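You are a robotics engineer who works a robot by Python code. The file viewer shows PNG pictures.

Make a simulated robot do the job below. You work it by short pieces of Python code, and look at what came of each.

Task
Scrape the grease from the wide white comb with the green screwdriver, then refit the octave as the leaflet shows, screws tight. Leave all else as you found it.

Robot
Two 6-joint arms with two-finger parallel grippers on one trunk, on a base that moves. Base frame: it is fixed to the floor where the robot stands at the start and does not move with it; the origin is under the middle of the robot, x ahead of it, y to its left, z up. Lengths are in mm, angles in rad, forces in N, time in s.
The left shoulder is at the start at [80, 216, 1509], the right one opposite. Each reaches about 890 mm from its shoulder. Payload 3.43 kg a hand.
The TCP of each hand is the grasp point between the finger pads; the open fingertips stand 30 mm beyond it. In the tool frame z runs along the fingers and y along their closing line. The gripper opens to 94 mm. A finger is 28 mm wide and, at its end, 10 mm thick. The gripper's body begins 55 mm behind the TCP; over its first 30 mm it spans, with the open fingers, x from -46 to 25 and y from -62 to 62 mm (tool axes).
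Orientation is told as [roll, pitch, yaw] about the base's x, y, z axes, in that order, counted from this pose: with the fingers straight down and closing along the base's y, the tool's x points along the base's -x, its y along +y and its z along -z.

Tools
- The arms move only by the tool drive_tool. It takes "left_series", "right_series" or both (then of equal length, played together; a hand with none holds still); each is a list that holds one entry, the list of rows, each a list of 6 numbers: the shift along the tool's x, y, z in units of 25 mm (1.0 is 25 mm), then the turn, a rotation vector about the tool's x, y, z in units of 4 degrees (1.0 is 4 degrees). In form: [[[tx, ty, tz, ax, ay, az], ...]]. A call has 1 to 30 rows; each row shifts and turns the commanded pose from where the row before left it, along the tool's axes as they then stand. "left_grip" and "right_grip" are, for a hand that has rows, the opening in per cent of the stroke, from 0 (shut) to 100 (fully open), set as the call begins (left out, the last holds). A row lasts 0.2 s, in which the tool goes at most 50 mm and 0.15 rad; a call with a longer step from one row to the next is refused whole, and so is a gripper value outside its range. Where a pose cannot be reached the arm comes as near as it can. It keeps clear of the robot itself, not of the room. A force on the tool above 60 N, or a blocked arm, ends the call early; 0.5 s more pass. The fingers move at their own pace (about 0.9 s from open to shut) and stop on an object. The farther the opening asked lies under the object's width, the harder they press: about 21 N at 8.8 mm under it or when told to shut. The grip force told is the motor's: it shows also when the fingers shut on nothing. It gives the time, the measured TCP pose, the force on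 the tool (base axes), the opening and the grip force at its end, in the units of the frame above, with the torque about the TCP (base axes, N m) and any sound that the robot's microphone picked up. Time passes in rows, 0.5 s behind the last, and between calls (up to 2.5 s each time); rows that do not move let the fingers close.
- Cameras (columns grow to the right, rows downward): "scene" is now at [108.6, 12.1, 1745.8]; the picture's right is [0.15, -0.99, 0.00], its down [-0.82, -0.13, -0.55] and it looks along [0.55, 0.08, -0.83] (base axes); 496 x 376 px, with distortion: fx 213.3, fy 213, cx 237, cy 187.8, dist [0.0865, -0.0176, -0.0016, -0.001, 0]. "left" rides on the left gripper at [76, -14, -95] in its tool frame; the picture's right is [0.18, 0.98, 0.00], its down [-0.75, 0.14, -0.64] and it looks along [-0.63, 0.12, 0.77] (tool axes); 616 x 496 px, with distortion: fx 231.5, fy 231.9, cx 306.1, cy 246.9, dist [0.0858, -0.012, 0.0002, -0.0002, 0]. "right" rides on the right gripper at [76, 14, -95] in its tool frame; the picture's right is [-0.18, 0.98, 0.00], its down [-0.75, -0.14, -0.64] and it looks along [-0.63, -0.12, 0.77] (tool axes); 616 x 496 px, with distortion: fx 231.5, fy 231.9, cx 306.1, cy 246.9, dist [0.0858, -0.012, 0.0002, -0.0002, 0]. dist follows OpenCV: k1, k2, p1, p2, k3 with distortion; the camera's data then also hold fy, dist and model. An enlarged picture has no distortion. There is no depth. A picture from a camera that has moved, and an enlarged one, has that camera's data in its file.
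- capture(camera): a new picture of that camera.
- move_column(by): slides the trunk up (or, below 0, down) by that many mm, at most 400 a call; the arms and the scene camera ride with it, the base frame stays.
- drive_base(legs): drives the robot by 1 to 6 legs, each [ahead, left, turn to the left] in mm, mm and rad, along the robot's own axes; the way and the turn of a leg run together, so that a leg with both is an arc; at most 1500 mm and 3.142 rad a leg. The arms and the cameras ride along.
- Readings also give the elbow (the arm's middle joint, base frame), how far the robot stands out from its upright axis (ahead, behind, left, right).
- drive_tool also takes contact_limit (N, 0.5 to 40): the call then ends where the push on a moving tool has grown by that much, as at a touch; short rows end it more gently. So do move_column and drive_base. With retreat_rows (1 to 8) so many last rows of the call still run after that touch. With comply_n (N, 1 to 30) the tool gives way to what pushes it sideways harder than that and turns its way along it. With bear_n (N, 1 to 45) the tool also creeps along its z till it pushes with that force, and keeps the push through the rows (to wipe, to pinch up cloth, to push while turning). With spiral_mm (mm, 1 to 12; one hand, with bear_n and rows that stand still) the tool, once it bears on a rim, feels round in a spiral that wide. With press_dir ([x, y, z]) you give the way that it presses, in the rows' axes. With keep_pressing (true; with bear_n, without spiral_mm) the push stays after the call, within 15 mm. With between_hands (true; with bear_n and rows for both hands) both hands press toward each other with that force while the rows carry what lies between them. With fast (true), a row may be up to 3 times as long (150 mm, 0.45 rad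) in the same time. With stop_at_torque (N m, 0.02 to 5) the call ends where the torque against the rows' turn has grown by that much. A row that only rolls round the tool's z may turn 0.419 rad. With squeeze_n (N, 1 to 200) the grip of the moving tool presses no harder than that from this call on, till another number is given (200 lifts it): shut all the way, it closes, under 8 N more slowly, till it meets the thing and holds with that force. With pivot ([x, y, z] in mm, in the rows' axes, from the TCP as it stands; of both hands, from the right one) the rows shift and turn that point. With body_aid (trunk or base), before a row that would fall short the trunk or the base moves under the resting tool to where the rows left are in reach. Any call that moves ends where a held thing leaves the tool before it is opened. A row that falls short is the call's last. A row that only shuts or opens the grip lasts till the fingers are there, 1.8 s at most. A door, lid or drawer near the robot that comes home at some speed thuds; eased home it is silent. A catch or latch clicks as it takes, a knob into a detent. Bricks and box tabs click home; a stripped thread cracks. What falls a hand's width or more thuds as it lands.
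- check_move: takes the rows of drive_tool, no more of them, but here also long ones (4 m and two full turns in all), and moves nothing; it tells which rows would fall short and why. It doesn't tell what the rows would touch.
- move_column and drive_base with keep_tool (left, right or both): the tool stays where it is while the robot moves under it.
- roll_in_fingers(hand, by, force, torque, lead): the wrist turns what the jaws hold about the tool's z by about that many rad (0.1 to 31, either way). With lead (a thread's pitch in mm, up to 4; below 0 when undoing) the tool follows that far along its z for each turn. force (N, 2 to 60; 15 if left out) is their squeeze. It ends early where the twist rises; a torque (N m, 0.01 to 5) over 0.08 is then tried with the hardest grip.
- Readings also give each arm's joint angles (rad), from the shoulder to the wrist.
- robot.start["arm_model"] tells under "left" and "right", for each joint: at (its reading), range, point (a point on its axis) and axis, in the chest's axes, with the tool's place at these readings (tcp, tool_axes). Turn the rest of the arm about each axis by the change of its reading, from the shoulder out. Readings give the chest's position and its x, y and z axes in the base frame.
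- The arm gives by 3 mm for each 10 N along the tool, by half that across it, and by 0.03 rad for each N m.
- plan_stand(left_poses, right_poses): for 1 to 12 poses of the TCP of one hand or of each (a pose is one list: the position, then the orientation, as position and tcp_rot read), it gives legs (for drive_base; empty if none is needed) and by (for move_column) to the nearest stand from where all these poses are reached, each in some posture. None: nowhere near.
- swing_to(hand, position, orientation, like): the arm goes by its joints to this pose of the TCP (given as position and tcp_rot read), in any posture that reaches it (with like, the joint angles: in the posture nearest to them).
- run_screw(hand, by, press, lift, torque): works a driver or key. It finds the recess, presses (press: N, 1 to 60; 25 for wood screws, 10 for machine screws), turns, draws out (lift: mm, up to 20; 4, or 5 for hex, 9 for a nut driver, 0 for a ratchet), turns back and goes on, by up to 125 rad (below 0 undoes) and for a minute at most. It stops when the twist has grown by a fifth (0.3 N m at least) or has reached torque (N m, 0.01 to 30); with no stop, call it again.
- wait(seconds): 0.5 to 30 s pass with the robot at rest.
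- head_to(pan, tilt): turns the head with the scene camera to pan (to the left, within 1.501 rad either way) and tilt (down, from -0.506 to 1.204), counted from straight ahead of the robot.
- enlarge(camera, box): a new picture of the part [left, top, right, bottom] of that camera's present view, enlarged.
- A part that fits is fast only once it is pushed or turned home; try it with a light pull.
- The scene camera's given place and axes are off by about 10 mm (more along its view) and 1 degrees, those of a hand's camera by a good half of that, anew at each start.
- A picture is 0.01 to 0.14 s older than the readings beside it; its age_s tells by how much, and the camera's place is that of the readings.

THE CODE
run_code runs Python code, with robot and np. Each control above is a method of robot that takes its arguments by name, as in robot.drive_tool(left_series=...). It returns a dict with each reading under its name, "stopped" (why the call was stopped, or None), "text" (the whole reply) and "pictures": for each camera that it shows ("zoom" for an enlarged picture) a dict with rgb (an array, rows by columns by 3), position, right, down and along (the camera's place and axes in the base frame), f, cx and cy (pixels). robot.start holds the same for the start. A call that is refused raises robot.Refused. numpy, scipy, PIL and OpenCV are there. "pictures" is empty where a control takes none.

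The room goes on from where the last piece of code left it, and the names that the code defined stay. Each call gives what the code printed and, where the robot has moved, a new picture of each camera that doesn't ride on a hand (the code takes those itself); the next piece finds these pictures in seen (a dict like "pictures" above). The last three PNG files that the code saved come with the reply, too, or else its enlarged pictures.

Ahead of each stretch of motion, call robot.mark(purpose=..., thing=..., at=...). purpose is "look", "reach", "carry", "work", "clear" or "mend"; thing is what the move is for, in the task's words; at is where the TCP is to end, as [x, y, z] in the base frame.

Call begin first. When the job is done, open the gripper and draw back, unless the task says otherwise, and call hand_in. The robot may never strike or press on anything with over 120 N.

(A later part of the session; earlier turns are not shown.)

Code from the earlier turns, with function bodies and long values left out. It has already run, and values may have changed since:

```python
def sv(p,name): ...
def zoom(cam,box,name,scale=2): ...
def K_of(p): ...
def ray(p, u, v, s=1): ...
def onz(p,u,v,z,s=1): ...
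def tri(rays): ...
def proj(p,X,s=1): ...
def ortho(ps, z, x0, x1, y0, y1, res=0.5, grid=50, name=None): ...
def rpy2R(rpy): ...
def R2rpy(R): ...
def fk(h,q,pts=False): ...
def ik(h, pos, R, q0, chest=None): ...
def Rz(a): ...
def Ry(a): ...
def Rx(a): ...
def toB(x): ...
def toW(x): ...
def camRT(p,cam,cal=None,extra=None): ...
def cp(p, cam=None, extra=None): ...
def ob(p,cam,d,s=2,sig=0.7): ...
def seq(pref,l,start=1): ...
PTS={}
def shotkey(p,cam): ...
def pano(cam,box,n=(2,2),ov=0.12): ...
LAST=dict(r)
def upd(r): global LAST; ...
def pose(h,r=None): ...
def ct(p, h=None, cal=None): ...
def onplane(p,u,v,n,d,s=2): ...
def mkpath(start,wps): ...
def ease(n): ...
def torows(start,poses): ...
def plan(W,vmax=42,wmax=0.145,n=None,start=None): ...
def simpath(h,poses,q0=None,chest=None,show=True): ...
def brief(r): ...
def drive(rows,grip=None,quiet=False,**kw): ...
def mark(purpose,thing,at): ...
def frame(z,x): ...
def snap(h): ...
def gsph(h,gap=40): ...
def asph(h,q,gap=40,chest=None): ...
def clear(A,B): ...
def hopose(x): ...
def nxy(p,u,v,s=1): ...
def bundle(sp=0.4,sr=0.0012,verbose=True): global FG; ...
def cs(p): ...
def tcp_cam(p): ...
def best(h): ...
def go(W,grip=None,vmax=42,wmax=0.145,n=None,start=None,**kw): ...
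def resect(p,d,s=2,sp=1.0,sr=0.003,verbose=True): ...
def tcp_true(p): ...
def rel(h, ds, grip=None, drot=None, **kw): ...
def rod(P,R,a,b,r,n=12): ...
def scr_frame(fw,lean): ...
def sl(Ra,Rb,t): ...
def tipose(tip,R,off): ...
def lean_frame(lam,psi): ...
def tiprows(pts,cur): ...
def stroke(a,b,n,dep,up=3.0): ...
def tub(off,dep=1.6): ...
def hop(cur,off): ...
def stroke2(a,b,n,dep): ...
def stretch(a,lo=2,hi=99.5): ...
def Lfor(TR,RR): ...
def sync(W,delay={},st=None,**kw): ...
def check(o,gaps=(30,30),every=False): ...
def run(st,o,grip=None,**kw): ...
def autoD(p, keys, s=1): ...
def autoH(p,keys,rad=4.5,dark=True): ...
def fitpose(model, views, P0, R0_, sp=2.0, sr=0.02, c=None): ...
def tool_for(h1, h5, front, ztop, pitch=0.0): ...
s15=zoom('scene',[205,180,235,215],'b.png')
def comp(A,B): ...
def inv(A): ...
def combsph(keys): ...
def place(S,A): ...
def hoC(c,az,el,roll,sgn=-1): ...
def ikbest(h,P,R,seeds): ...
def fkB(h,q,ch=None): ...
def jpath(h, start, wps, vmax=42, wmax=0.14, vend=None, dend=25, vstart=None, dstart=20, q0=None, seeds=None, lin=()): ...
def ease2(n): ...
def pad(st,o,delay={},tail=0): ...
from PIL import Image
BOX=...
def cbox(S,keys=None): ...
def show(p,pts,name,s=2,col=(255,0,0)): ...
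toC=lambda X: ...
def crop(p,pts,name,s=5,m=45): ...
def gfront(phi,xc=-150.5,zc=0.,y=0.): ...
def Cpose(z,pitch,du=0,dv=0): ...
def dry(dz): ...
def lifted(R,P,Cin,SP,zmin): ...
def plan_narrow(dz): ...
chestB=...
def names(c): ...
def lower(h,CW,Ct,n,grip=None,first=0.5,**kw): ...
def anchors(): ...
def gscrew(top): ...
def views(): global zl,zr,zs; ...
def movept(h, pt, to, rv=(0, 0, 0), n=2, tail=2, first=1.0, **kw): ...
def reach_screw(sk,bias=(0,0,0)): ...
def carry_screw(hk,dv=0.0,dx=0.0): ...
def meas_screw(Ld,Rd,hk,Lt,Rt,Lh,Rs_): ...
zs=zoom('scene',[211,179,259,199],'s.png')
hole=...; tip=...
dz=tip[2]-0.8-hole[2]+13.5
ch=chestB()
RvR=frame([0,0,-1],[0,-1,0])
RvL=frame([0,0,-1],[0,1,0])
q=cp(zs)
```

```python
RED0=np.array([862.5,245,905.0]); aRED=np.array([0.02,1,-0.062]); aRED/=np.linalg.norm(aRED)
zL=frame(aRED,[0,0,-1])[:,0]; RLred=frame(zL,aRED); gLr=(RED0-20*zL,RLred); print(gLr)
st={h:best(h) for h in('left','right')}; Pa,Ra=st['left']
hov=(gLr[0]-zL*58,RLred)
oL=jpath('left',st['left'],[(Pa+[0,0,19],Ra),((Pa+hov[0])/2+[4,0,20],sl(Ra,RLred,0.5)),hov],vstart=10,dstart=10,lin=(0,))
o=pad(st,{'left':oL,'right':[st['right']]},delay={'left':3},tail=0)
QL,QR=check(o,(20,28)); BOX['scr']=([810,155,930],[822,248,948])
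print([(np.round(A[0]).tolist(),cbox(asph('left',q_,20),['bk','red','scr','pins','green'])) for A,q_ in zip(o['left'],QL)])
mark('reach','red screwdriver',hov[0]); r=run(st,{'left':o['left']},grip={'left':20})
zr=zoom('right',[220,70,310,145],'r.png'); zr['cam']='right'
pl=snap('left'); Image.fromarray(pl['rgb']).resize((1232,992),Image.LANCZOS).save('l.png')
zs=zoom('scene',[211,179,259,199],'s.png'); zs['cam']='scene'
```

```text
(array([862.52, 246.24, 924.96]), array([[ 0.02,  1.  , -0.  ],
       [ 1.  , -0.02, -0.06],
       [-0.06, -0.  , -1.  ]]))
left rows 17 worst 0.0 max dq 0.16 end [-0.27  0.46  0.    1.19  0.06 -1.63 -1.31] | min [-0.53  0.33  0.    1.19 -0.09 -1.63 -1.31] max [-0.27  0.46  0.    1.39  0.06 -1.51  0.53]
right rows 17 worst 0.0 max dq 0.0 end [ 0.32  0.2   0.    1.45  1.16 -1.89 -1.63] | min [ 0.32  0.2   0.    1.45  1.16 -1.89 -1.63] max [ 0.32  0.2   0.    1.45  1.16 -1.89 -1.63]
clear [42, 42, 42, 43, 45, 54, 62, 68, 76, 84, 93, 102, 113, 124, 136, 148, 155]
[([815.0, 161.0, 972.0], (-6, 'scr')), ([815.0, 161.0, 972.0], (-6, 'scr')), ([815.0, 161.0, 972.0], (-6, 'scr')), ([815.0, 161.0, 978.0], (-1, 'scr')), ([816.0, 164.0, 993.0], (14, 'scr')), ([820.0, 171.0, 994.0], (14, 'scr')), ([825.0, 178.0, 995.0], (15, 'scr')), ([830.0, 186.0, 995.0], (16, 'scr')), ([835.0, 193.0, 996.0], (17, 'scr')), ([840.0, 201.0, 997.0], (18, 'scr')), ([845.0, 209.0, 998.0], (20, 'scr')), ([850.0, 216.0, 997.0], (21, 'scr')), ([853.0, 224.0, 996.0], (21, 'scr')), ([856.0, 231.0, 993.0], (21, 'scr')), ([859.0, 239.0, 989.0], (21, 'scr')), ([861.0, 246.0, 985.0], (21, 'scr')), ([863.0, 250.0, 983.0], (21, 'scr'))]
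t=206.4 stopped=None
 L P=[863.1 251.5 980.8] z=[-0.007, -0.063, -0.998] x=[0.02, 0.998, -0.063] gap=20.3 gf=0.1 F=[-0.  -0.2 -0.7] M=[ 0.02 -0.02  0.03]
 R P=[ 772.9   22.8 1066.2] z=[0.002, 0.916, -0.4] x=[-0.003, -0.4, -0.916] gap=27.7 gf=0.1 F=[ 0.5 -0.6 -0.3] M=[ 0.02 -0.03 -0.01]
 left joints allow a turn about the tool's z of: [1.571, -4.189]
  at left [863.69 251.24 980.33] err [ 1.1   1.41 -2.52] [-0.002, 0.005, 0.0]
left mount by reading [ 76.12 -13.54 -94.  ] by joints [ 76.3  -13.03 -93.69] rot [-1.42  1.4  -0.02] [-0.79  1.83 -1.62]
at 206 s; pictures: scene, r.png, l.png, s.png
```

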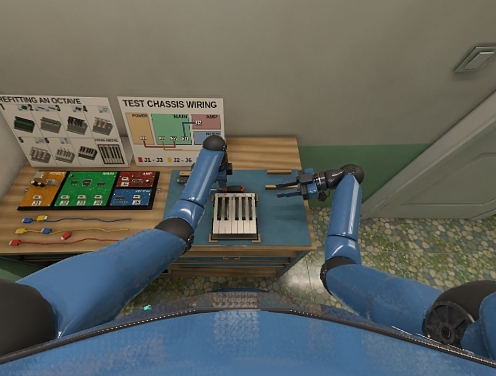

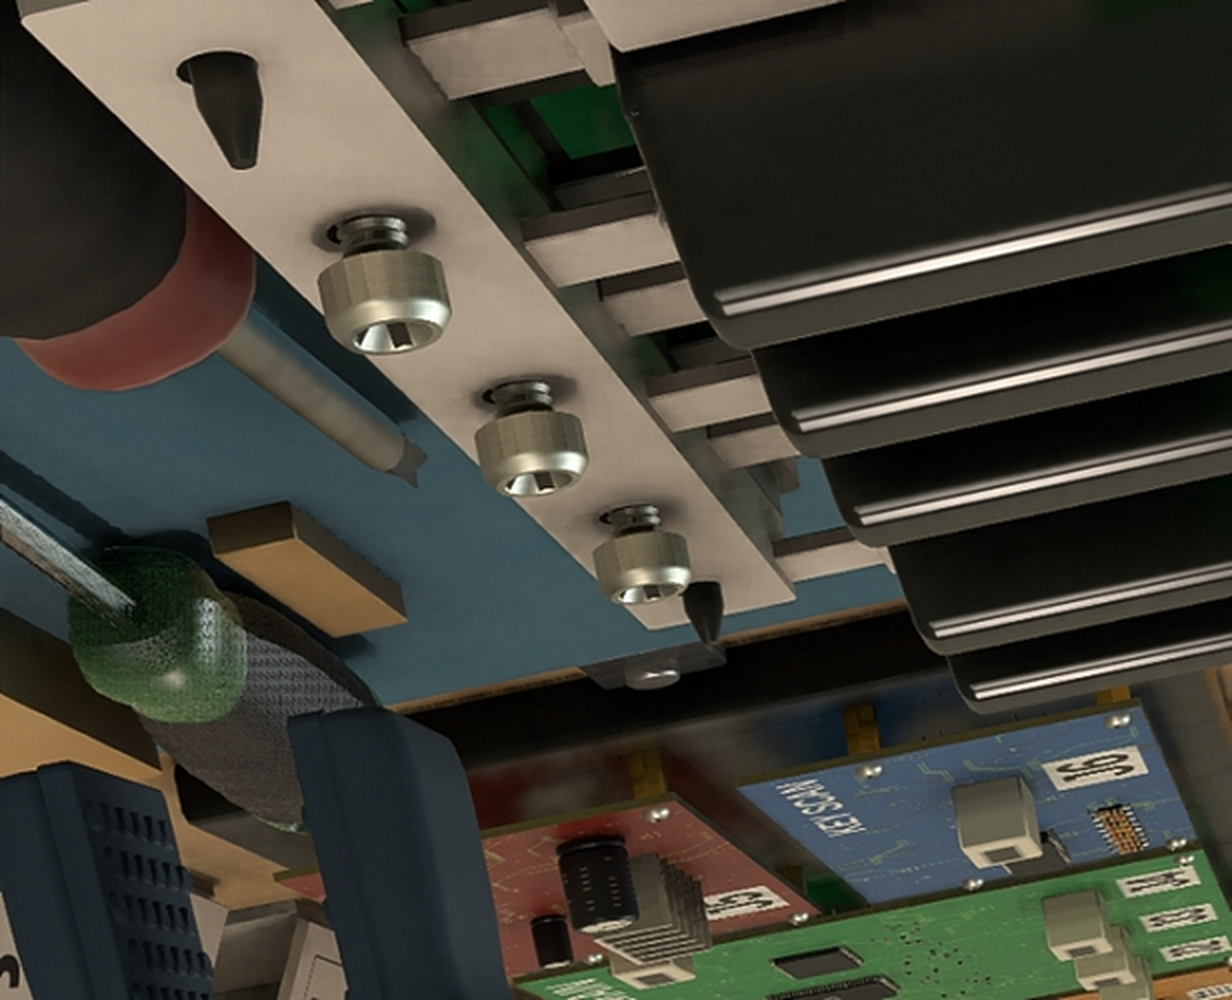

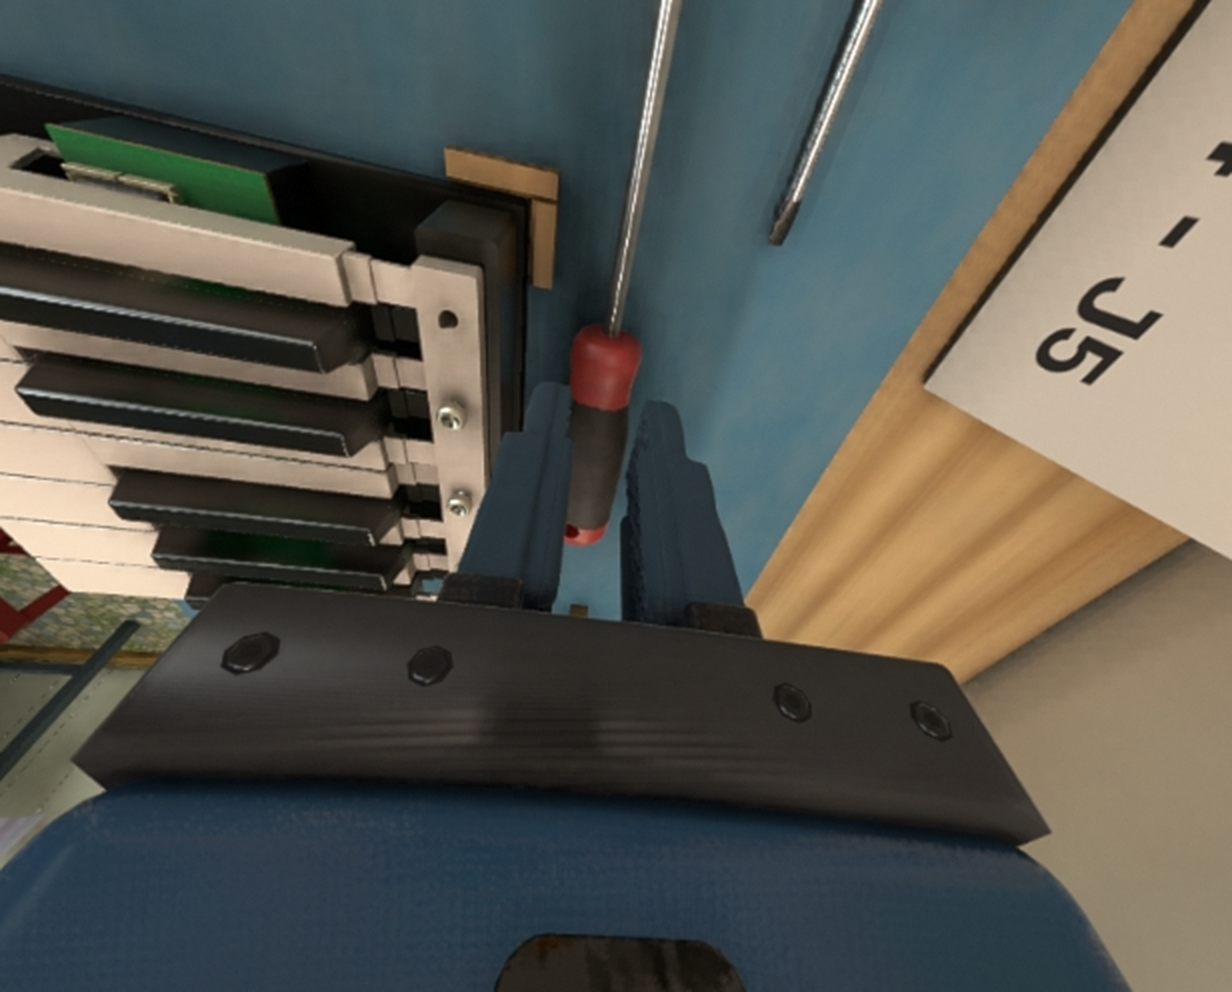

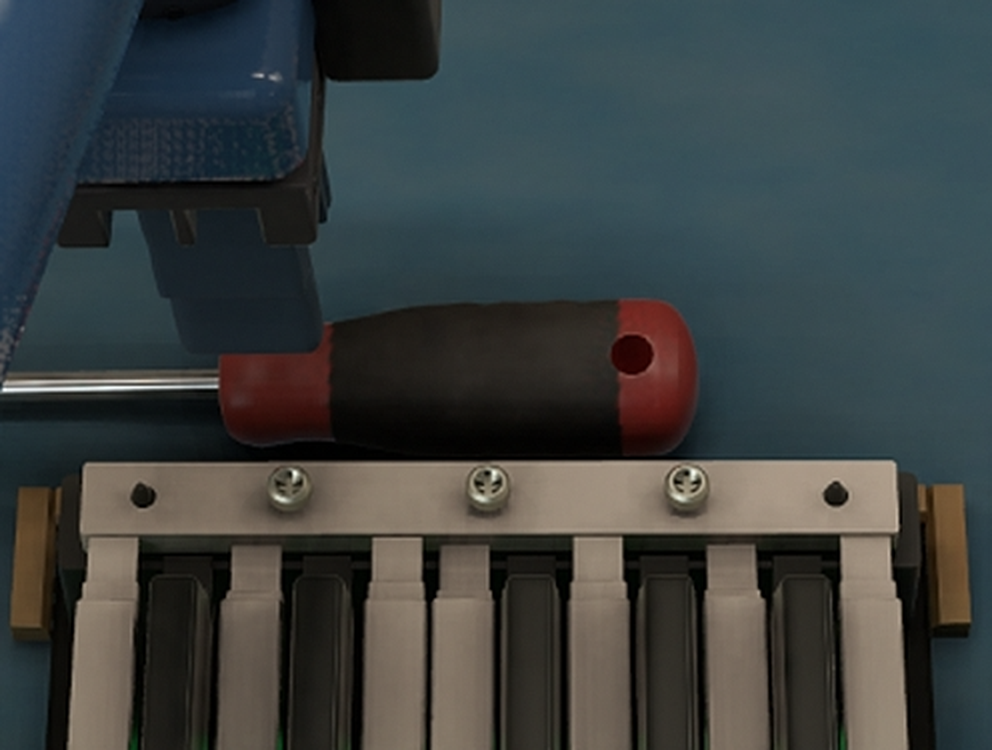

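```python
resect(zr,{'PT2':(242,163),'PT1':(712,641)}); resect(zs,{'PT2':(836,483),'PT1':(141,484)},sp=1.5)
for k,a,b in(('Z3',(386,337),(686,483)),('Z2',(531,483),(487,483)),('Z1',(644,594),(288,483))):
    PTS[k],e=tri([ray(cs(zr),*a,2),ray(cs(zs),*b,2)]); print(k,PTS[k],e)
resect(pl,{'Z1':(450,420),'Z2':(459,505),'PT1':(443,319)},sp=1.5)
root,e=tri([ray(cs(pl),615,333,2),ray(cs(zs),220,384,2)]); print('root',root,e)
sh,e=tri([ray(cs(pl),668,2,2),ray(cs(zr),385,452,2)]); print('shaft',sh,e,(lambda o_,w_:o_+w_*(899-o_[2])/w_[2])(*ray(cs(pl),668,2,2)))
print('true L',tcp_true(pl)[0],'best',best('left')[0])
mark('reach','red screwdriver',best('left')[0])
r=upd(robot.drive_base(legs=[[-50,-120,0]],keep_tool='both')); brief(r); print(chestB()[0],r['left_joint angles'],r['right_joint angles'])
pl=snap('left'); Image.fromarray(pl['rgb']).resize((1232,992),Image.LANCZOS).save('l.png')
```

```text
resect [0.11 0.16 0.31] [ 0.68  0.12 -0.14] res [ 0.09  0.28 -0.1  -0.4 ]
resect [-0.01  0.16 -0.03] [-0.55 -0.05 -0.1 ] res [ 0.06 -0.04 -0.07  0.11]
Z3 [815.89 161.85 945.91] [0.5829249642196838, 0.5829249642192518]
Z2 [815.86 201.87 945.99] [0.6147957675803049, 0.6147957675802053]
Z1 [815.61 241.9  946.23] [0.5351756444417848, 0.5351756444419614]
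resect [-1.72  0.66  1.07] [-2.    0.21 -1.76] res [ 0.87 -5.6   0.12  3.05 -0.95  2.64]
root [863.18 259.63 903.56] [1.125883021979052, 1.1258830219791323]
shaft [862.53 338.05 902.31] [0.5009102178830344, 0.5009102178830482] [863.2  338.07 899.  ]
true L [862.5  249.45 980.  ] best [863.69 251.24 980.33]
t=209.8 stopped=None
 L P=[862.1 254.  980.4] z=[-0.005, -0.062, -0.998] x=[0.016, 0.998, -0.062] gap=20.3 gf=0.0 F=[-0.2  0.8 -0.5] M=[-0.01  0.01  0.01]
 R P=[ 774.1   25.  1067.1] z=[0.001, 0.916, -0.4] x=[-0.001, -0.4, -0.916] gap=27.7 gf=0.1 F=[ 1.1  0.2 -0.8] M=[-0.01  0.    0.  ]
[ 240.24   68.26 1509.4 ] [-0.031, 0.572, 0.0, 0.993, 0.063, -1.567, -1.557] [0.033, 0.279, 0.0, 1.337, 1.161, -1.618, -1.539]
left mount by reading [ 77.5  -14.48 -95.43] by joints [ 76.66 -15.02 -94.73] rot [-1.88  1.76 -2.86] [-0.64  0.8  -2.49]
at 210 s; pictures: scene, l.png
```

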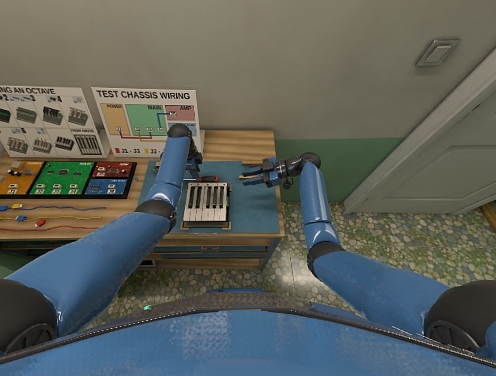

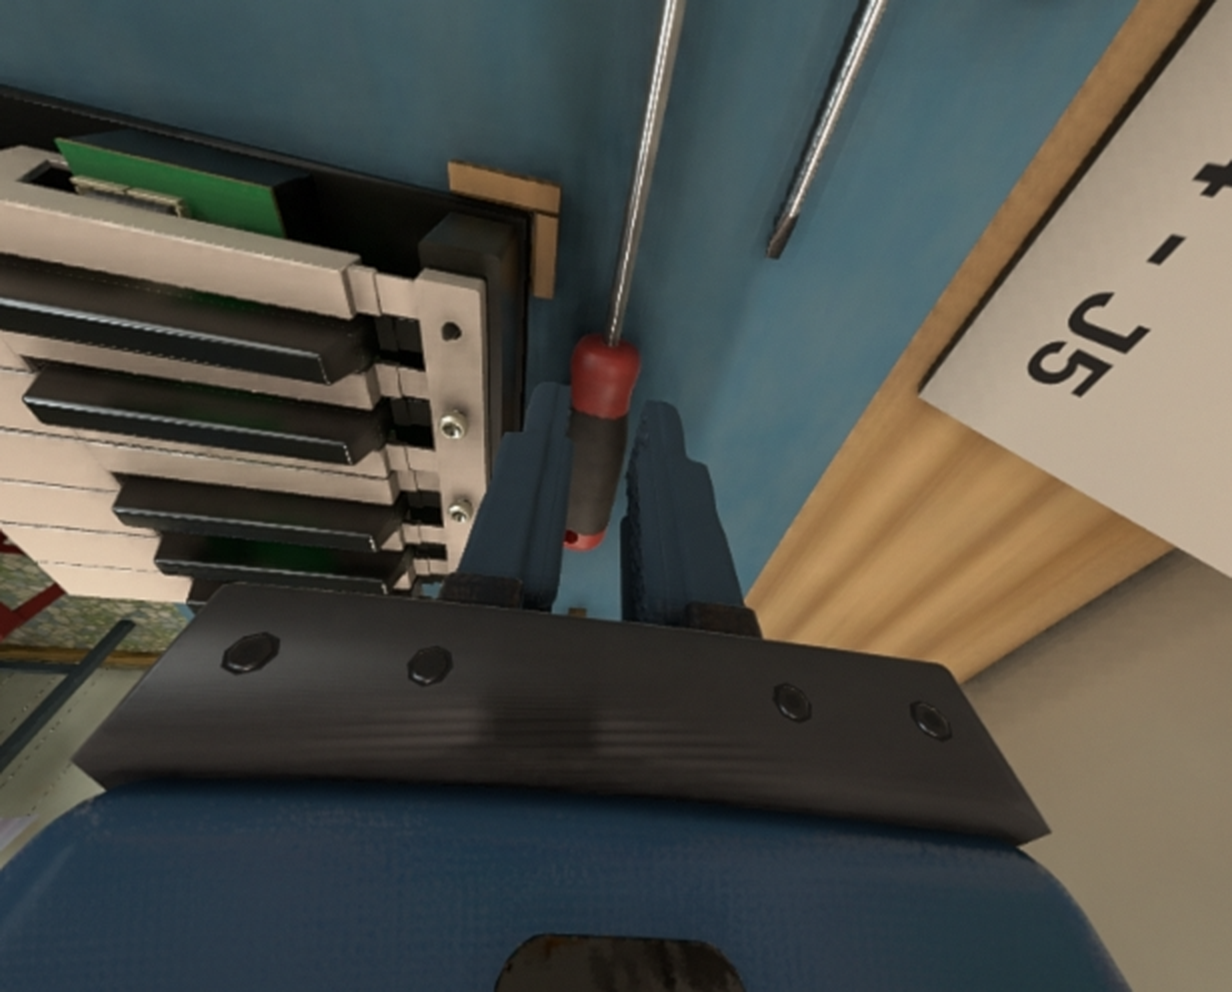

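```python
resect(pl,{'Z1':(453,426),'Z2':(460,512),'PT1':(447,332)},sp=1.5,verbose=False); print('true L',tcp_true(pl)[0],'best',best('left')[0])
aRED=np.array([0.014,1,-0.058]); aRED/=np.linalg.norm(aRED); RED0=np.array([862.7,245,904.7])
zL=frame(aRED,[0,0,-1])[:,0]; RLred=frame(zL,aRED); gLr=(RED0-19.5*zL,RLred)
st={'left':best('left')}
o=pad(st,{'left':jpath('left',st['left'],[(gLr[0]-zL*34,RLred),gLr],vmax=22,vend=9,dend=14,lin=(0,1))},delay={'left':1},tail=2)
print([np.round(A[0]).tolist() for A in o['left']])
mark('reach','red screwdriver',gLr[0]); r=run(st,o,grip={'left':35})
pl=snap('left'); Image.fromarray(pl['rgb']).resize((1232,992),Image.LANCZOS).save('l.png')
zr=zoom('right',[200,55,300,138],'r.png'); zr['cam']='right'
```

```text
true L [862.01 253.22 980.73] best [862.11 254.73 980.9 ]
[[862.0, 255.0, 981.0], [862.0, 252.0, 971.0], [863.0, 248.0, 952.0], [863.0, 247.0, 938.0], [863.0, 246.0, 929.0], [863.0, 246.0, 924.0], [863.0, 246.0, 924.0], [863.0, 246.0, 924.0]]
t=211.9 stopped=None
 L P=[863.  246.5 924. ] z=[0.003, -0.054, -0.999] x=[0.015, 0.998, -0.054] gap=35.3 gf=0.1 F=[ 0.3  0.3 -0.7] M=[-0.01  0.    0.03]
 R P=[ 773.6   24.6 1067.2] z=[0.001, 0.916, -0.4] x=[-0.001, -0.4, -0.916] gap=27.7 gf=0.0 F=[-0.9  0.  -0.1] M=[ 0.01  0.01 -0.02]
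 left joints allow a turn about the tool's z of: [1.396, -4.538]
  at left [862.64 246.29 923.74] err [-0.08  0.16 -0.42] [0.003, -0.004, -0.001]
left mount by reading [ 76.18 -14.7  -94.31] by joints [ 76.24 -14.84 -93.57] rot [-1.38 -0.23 -0.42] [-1.23  1.26  0.19]
at 212 s; pictures: scene, l.png, r.png
```

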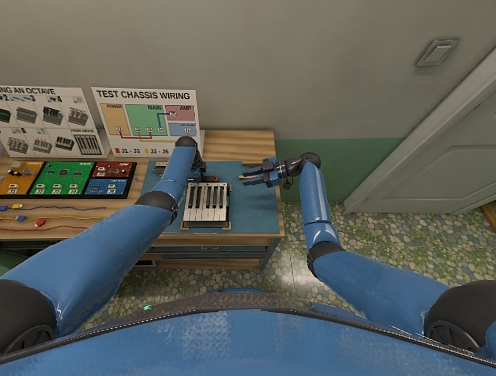

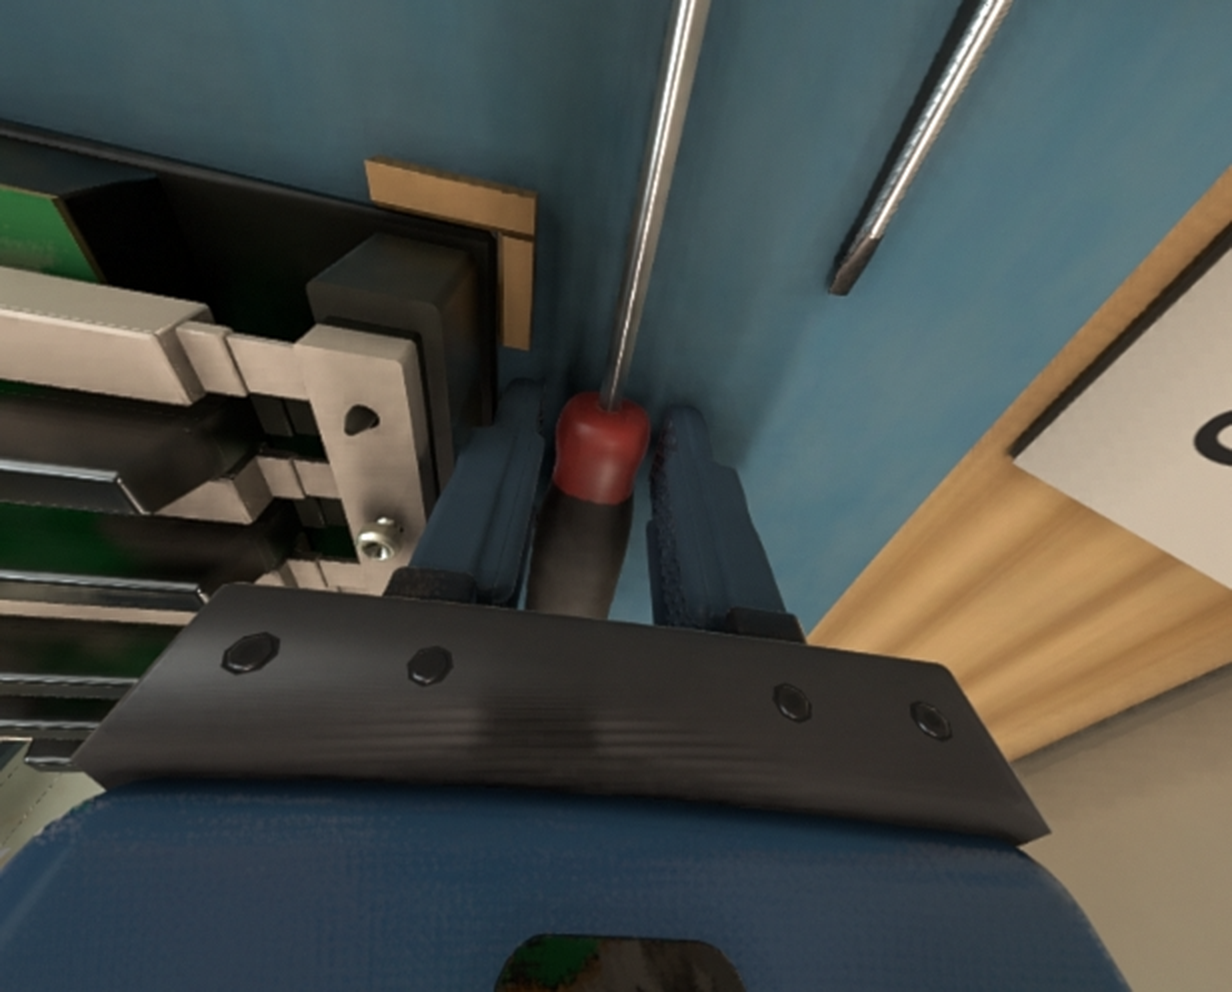

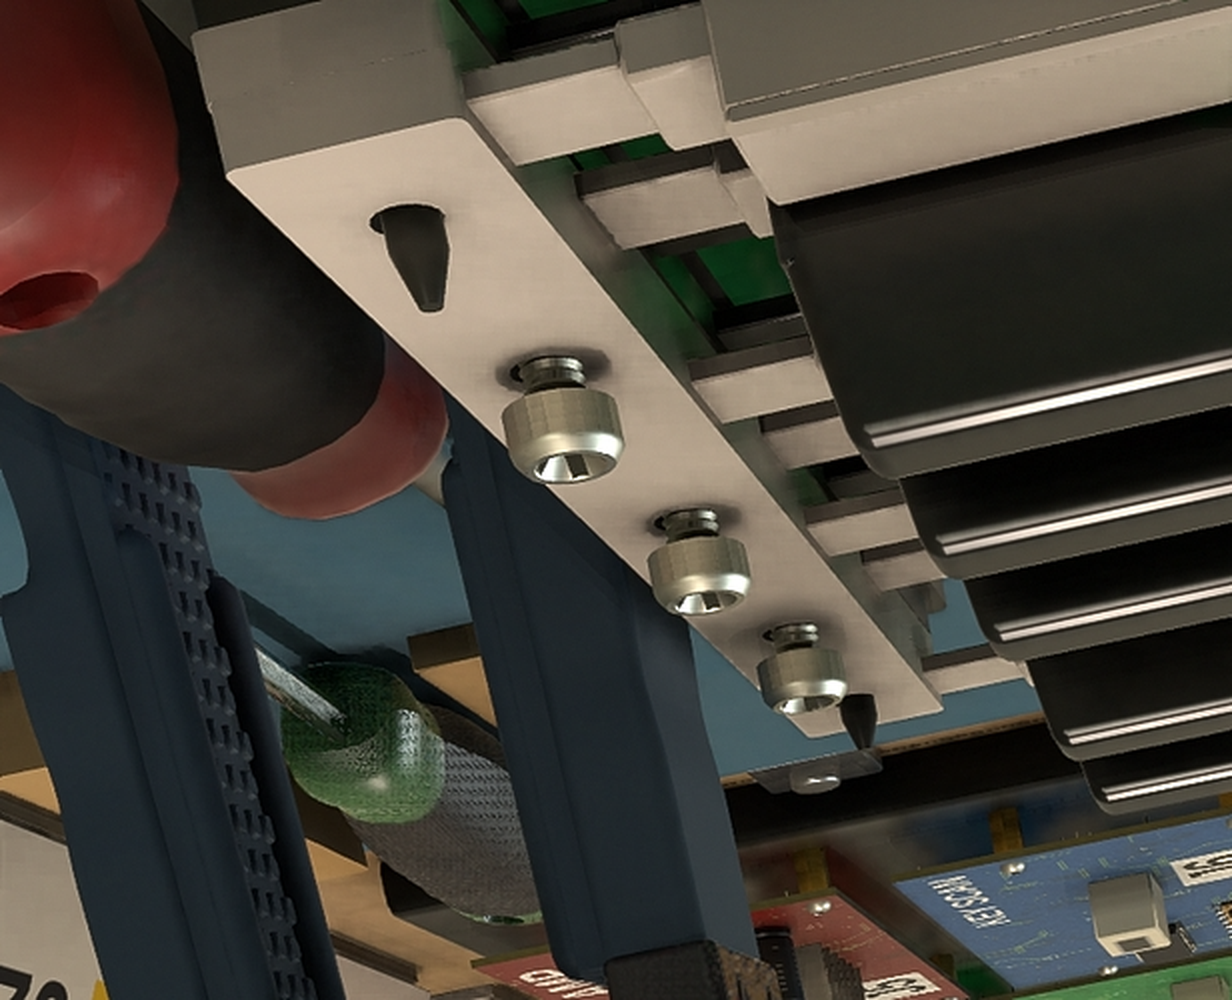

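```python
r=rel('left',[[0,0,0]]*3,grip=0)
pl=snap('left'); Image.fromarray(pl['rgb']).resize((1232,992),Image.LANCZOS).save('l.png')
st={h:best(h) for h in('left','right')}; PICK=st['left']; ch=chestB()
th_=np.radians(70); zD=np.array([0,np.cos(th_),-np.sin(th_)]); zLh=np.array([0,-np.sin(th_),-np.cos(th_)])
cD=np.array([838,215,1085.]); LH=(cD-19*zLh,frame(zLh,zD)); RH=(cD-50*zD,frame(zD,zLh))
DS=np.array([(x,0,19,r_) for x,r_ in[(-72,17),(-55,17),(-38,17),(-20,15),(0,14),(20,5),(35,4),(50,4),(65,4),(80,4),(95,4),(110,4),(115,3)]],float)
Pa,Ra=st['left']
oL=jpath('left',st['left'],[(Pa+[3,0,50],Ra),(np.array([856,240,1040.]),sl(Ra,LH[1],0.5)),LH],vstart=16,dstart=15,lin=(0,),wmax=0.14)
Rpre=(RH[0]+zLh*52-zD*6,RH[1])
oR=jpath('right',st['right'],[Rpre])
o=pad(st,{'left':oL,'right':oR},delay={'right':max(0,len(oL)-len(oR))},tail=2)
QL,QR=check(o,(27,50))
for A,ql,qr in zip(o['left'],QL,QR):
    S=place(DS,A); print(np.round(A[0]),cbox(S,['bk','scr','pins','spine','green','mat','block']),round(clear(S,asph('right',qr,50))),cbox(asph('left',ql,27),['bk','scr','green','mat'])[0],end=' ; ')
qh,e=ik('right',*RH,QR[-1],ch); print('\nR final',qh,e,clear(asph('left',QL[-1],27),asph('right',qh,50)))
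```

```text
t=212.9 stopped=None
 L P=[862.9 246.  923.5] z=[0.005, -0.054, -0.999] x=[0.015, 0.998, -0.054] gap=27.1 gf=21.2 F=[ 1.4 -0.9  1. ] M=[-0.   -0.09 -0.02]
 R P=[ 773.7   24.6 1067.1] z=[0.001, 0.916, -0.4] x=[-0.001, -0.4, -0.916] gap=27.7 gf=0.1 F=[ 0.1 -0.4  0.3] M=[-0.04  0.02 -0.01]
 left joints allow a turn about the tool's z of: [1.396, -4.538]
  at [862.63 246.15 923.94]
left mount by reading [ 76.73 -14.48 -95.37] by joints [ 76.32 -14.83 -93.65] rot [-1.05 -0.58 -0.27] [-0.62  0.5  -0.48]
left rows 14 worst 0.0 max dq 0.13 end [ 0.27  0.56  0.    0.93  1.19 -1.79 -1.74] | min [-0.05  0.56  0.    0.76  0.05 -1.79 -1.74] max [ 0.27  0.62  0.    1.07  1.19 -1.37 -1.54]
right rows 14 worst 0.0 max dq 0.12 end [-0.41  0.66  0.    1.23  0.32 -1.74 -1.08] | min [-0.41  0.28  0.    1.23  0.32 -1.74 -1.54] max [ 0.03  0.66  0.    1.34  1.16 -1.62 -1.08]
clear [149, 148, 146, 147, 145, 128, 105, 83, 64, 47, 38, 34, 34, 34]
[863. 246. 932.] (6, 'mat') 170 8 ; [865. 246. 959.] (21, 'spine') 153 12 ; [860. 246. 988.] (28, 'scr') 129 18 ; [ 857.  245. 1000.] (34, 'scr') 108 25 ; [ 857.  243. 1011.] (40, 'spine') 86 35 ; [ 857.  242. 1025.] (42, 'spine') 63 48 ; [ 856.  240. 1040.] (42, 'spine') 45 63 ; [ 853.  237. 1054.] (38, 'spine') 34 77 ; [ 849.  235. 1067.] (34, 'spine') 28 89 ; [ 845.  234. 1078.] (33, 'pins') 26 99 ; [ 840.  233. 1087.] (32, 'pins') 29 109 ; [ 838.  233. 1091.] (31, 'scr') 26 106 ; [ 838.  233. 1091.] (31, 'scr') 26 106 ; [ 838.  233. 1091.] (31, 'scr') 26 106 ; 
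R final [-0.49  0.74  0.    1.12  0.31 -1.69 -1.02] 1.7398064686675475e-13 6.67865200486256
at 213 s; pictures: scene, l.png
```

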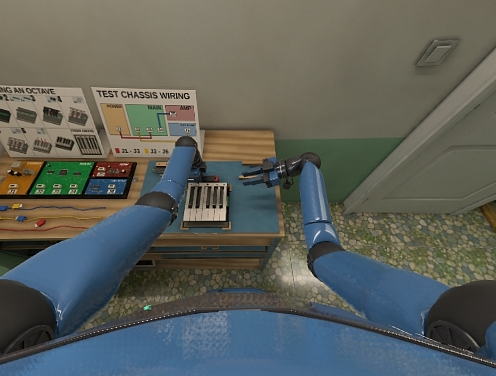

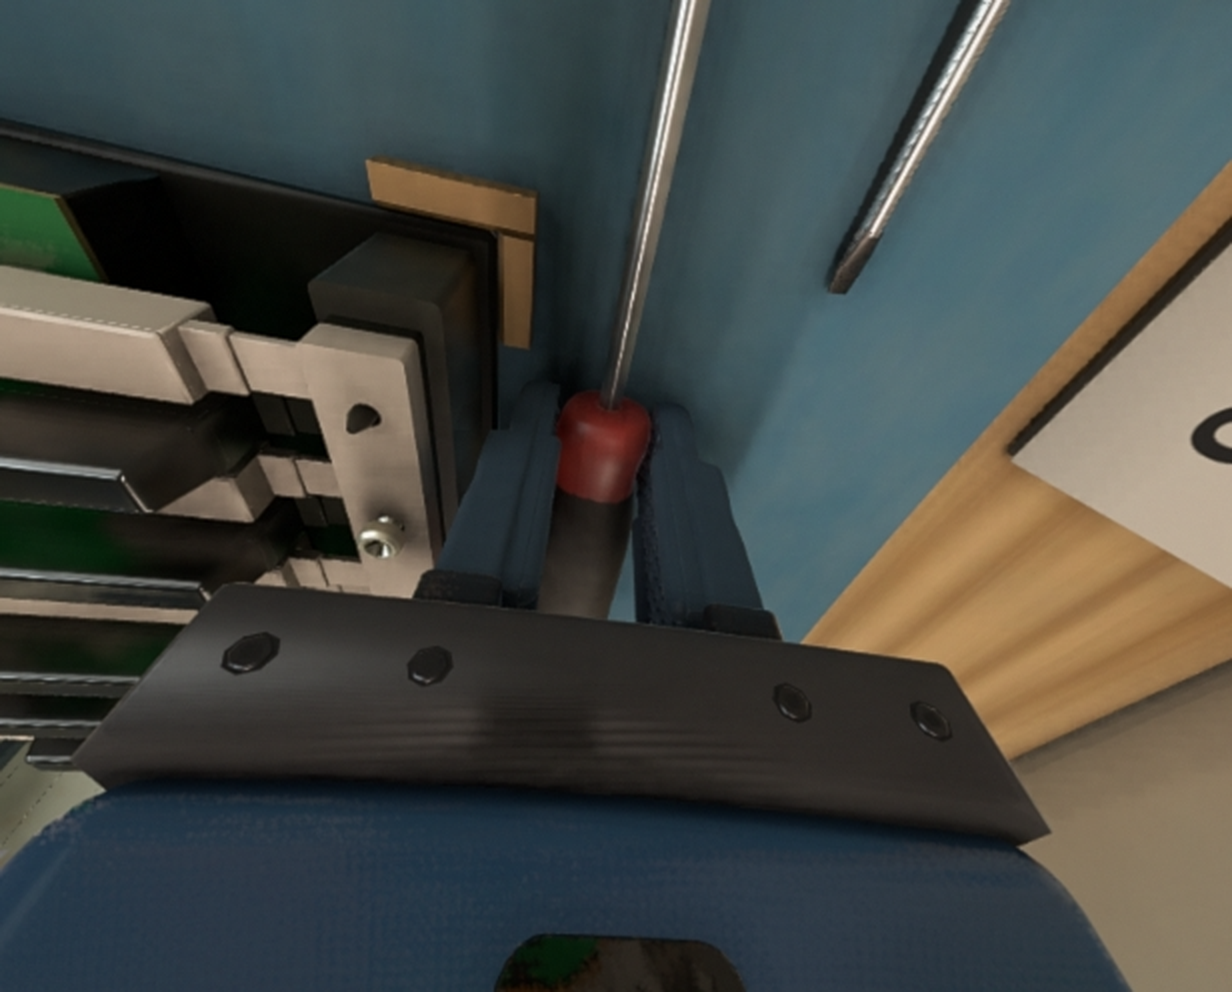

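```python
R1=(RH[0]-zD*3,RH[1])
oR=jpath('right',st['right'],[(Rpre[0]+zLh*8,Rpre[1]),R1],vend=12,dend=20,lin=(1,))
o=pad(st,{'left':oL,'right':oR},delay={'right':3},tail=2)
QL,QR=check(o,(27,52))
print([round(clear(place(DS,A),asph('right',qr,52))) for A,qr in zip(o['left'],QR)],len(oL),len(oR))
mark('carry','red screwdriver',LH[0]); r=run(st,o,grip={'right':52})
pl=snap('left'); Image.fromarray(pl['rgb']).resize((1232,992),Image.LANCZOS).save('l.png')
zr=zoom('right',[190,100,410,310],'r.png'); zr['cam']='right'
zs=zoom('scene',[165,110,275,205],'s.png'); zs['cam']='scene'
```

```text
left rows 16 worst 0.0 max dq 0.13 end [ 0.27  0.56  0.    0.93  1.19 -1.79 -1.74] | min [-0.05  0.56  0.    0.76  0.05 -1.79 -1.74] max [ 0.27  0.62  0.    1.07  1.19 -1.37 -1.54]
right rows 16 worst 0.0 max dq 0.14 end [-0.49  0.74  0.    1.13  0.31 -1.7  -1.02] | min [-0.49  0.28  0.    1.13  0.31 -1.75 -1.54] max [ 0.03  0.74  0.    1.34  1.16 -1.62 -1.02]
clear [149, 148, 151, 157, 165, 153, 142, 129, 105, 71, 39, 14, 12, 10, 10, 10]
[170, 153, 133, 116, 100, 93, 92, 89, 73, 47, 28, 11, 8, 8, 8, 8] 12 11
t=216.5 stopped=None
 L P=[ 840.6  232.5 1093.4] z=[-0.003, -0.94, -0.341] x=[-0.005, 0.341, -0.94] gap=27.1 gf=21.2 F=[ 0.3  1.  -0.1] M=[-0.   -0.02  0.  ]
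 R P=[ 837.1  197.9 1137. ] z=[-0.001, 0.339, -0.941] x=[0.001, -0.941, -0.339] gap=51.7 gf=0.0 F=[ 0.1 -0.2 -0.5] M=[-0.01 -0.01 -0.05]
 left joints allow a turn about the tool's z of: [1.222, -4.712] / right joints allow a turn about the tool's z of: [4.014, -1.92]
  at left [ 839.82  233.3  1093.19] err [1.82 0.45 1.69] [-0.002, 0.006, -0.001]
  at right [ 837.68  197.44 1136.77] err [-0.32  0.57  1.97] [-0.002, -0.0, -0.0]
left mount by reading [ 77.19 -15.39 -95.6 ] by joints [ 78.22 -15.22 -94.44] rot [-1.36 -0.05 -0.04] [ 0.25  1.2  -1.03]
at 217 s; pictures: scene, l.png, r.png, s.png
```

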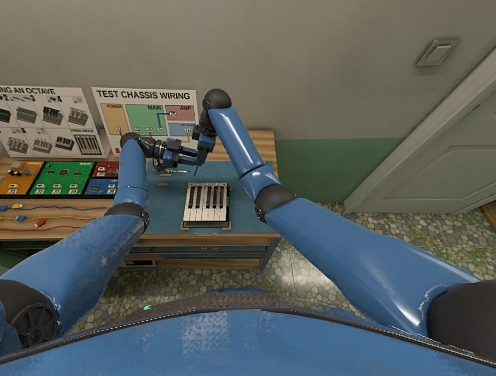

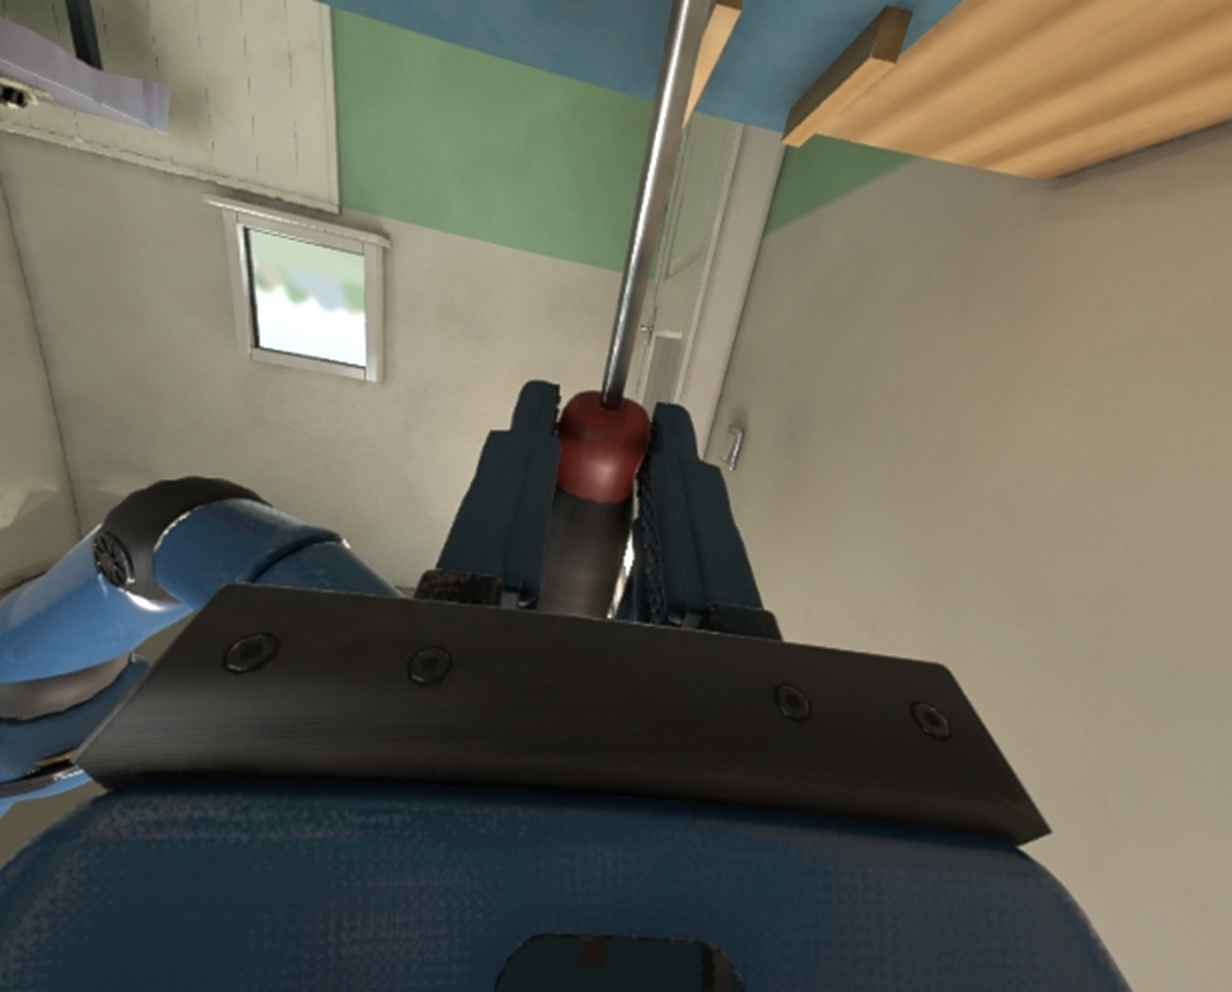

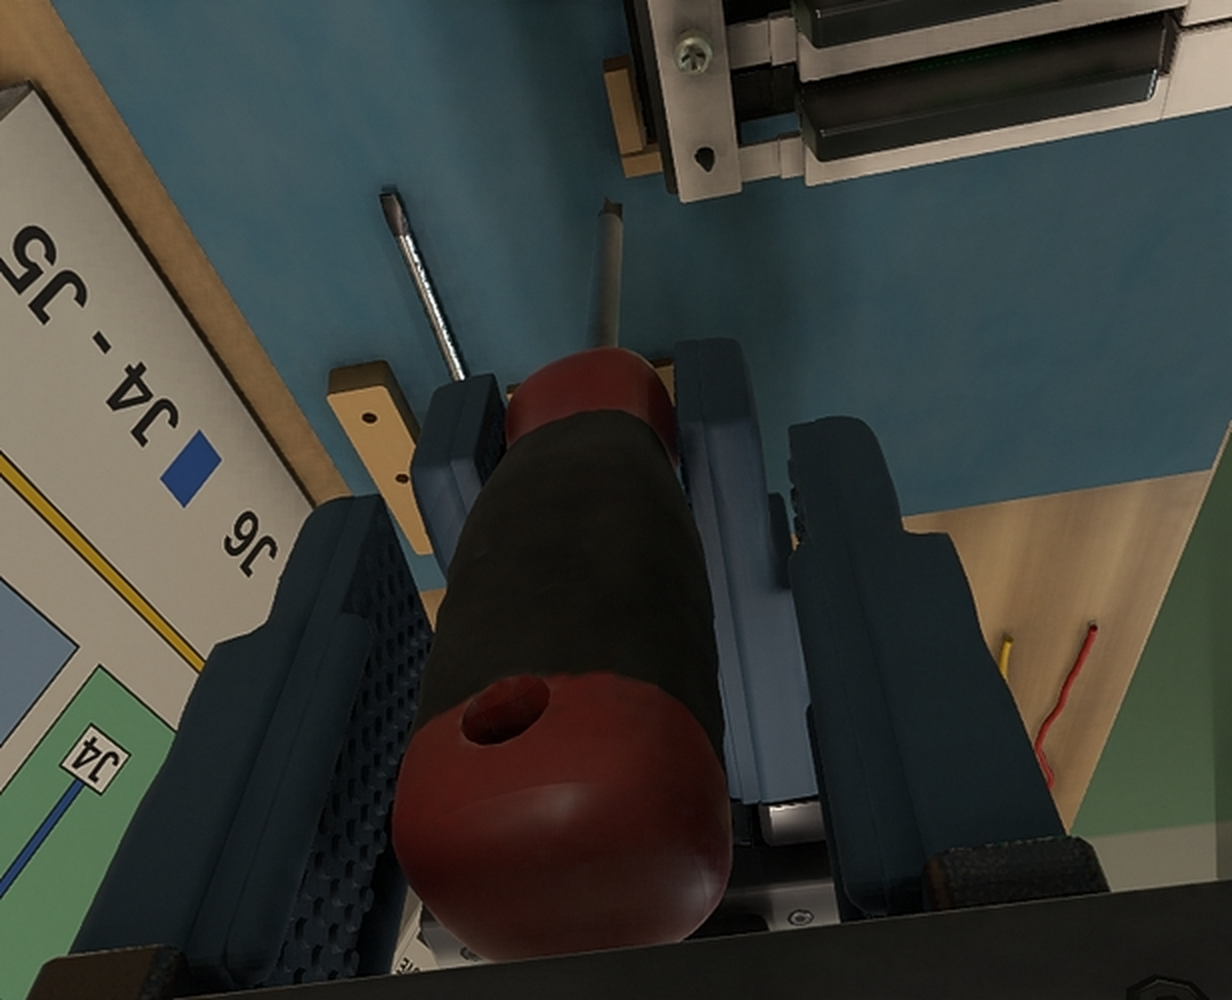

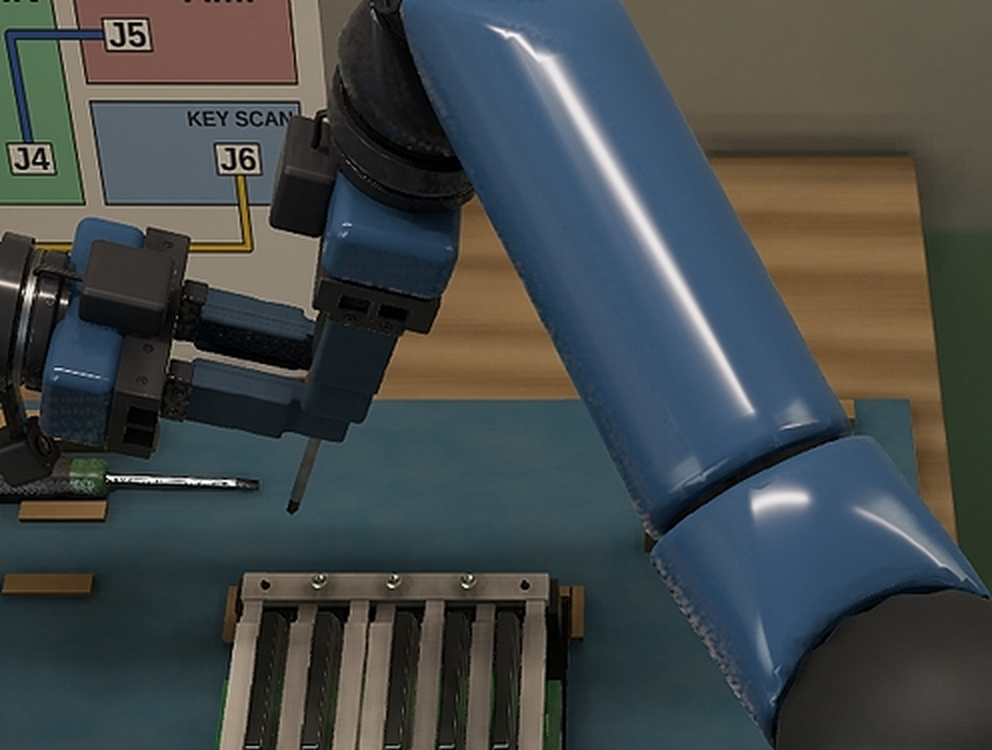

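```python
za=zoom('scene',[186,140,226,182],'a.png'); za['cam']='scene'
zb=zoom('right',[265,100,335,170],'b.png'); zb['cam']='right'
q=ct(zr); BR=best('right'); BL=best('left')
A=comp(inv(BR),BL); print('axis by left hand: point',A[0]+A[1]@[0,0,19.2],'dir',A[1][:,0],'tip',A[0]+A[1]@[117.3,0,19.2])
print('pred tip px',proj(q,A[0]+A[1]@[117.3,0,19.2],2))
ql=ct(pl)
for uv in((610,402),(690,2),(651,200)):
    o_,w_=ray(ql,*uv,2); print('shaft in L tool at z=19.2',o_+w_*(19.2-o_[2])/w_[2])
```

```text
axis by left hand: point [ 0.3  -2.06 53.18] dir [0.   0.01 1.  ] tip [  0.31  -1.43 170.48]
pred tip px [[611.61 212.93]]
shaft in L tool at z=19.2 [16.53 -0.18 19.2 ]
shaft in L tool at z=19.2 [88.48 -0.25 19.2 ]
shaft in L tool at z=19.2 [62.24 -0.14 19.2 ]
at 217 s; pictures: a.png, b.png
```

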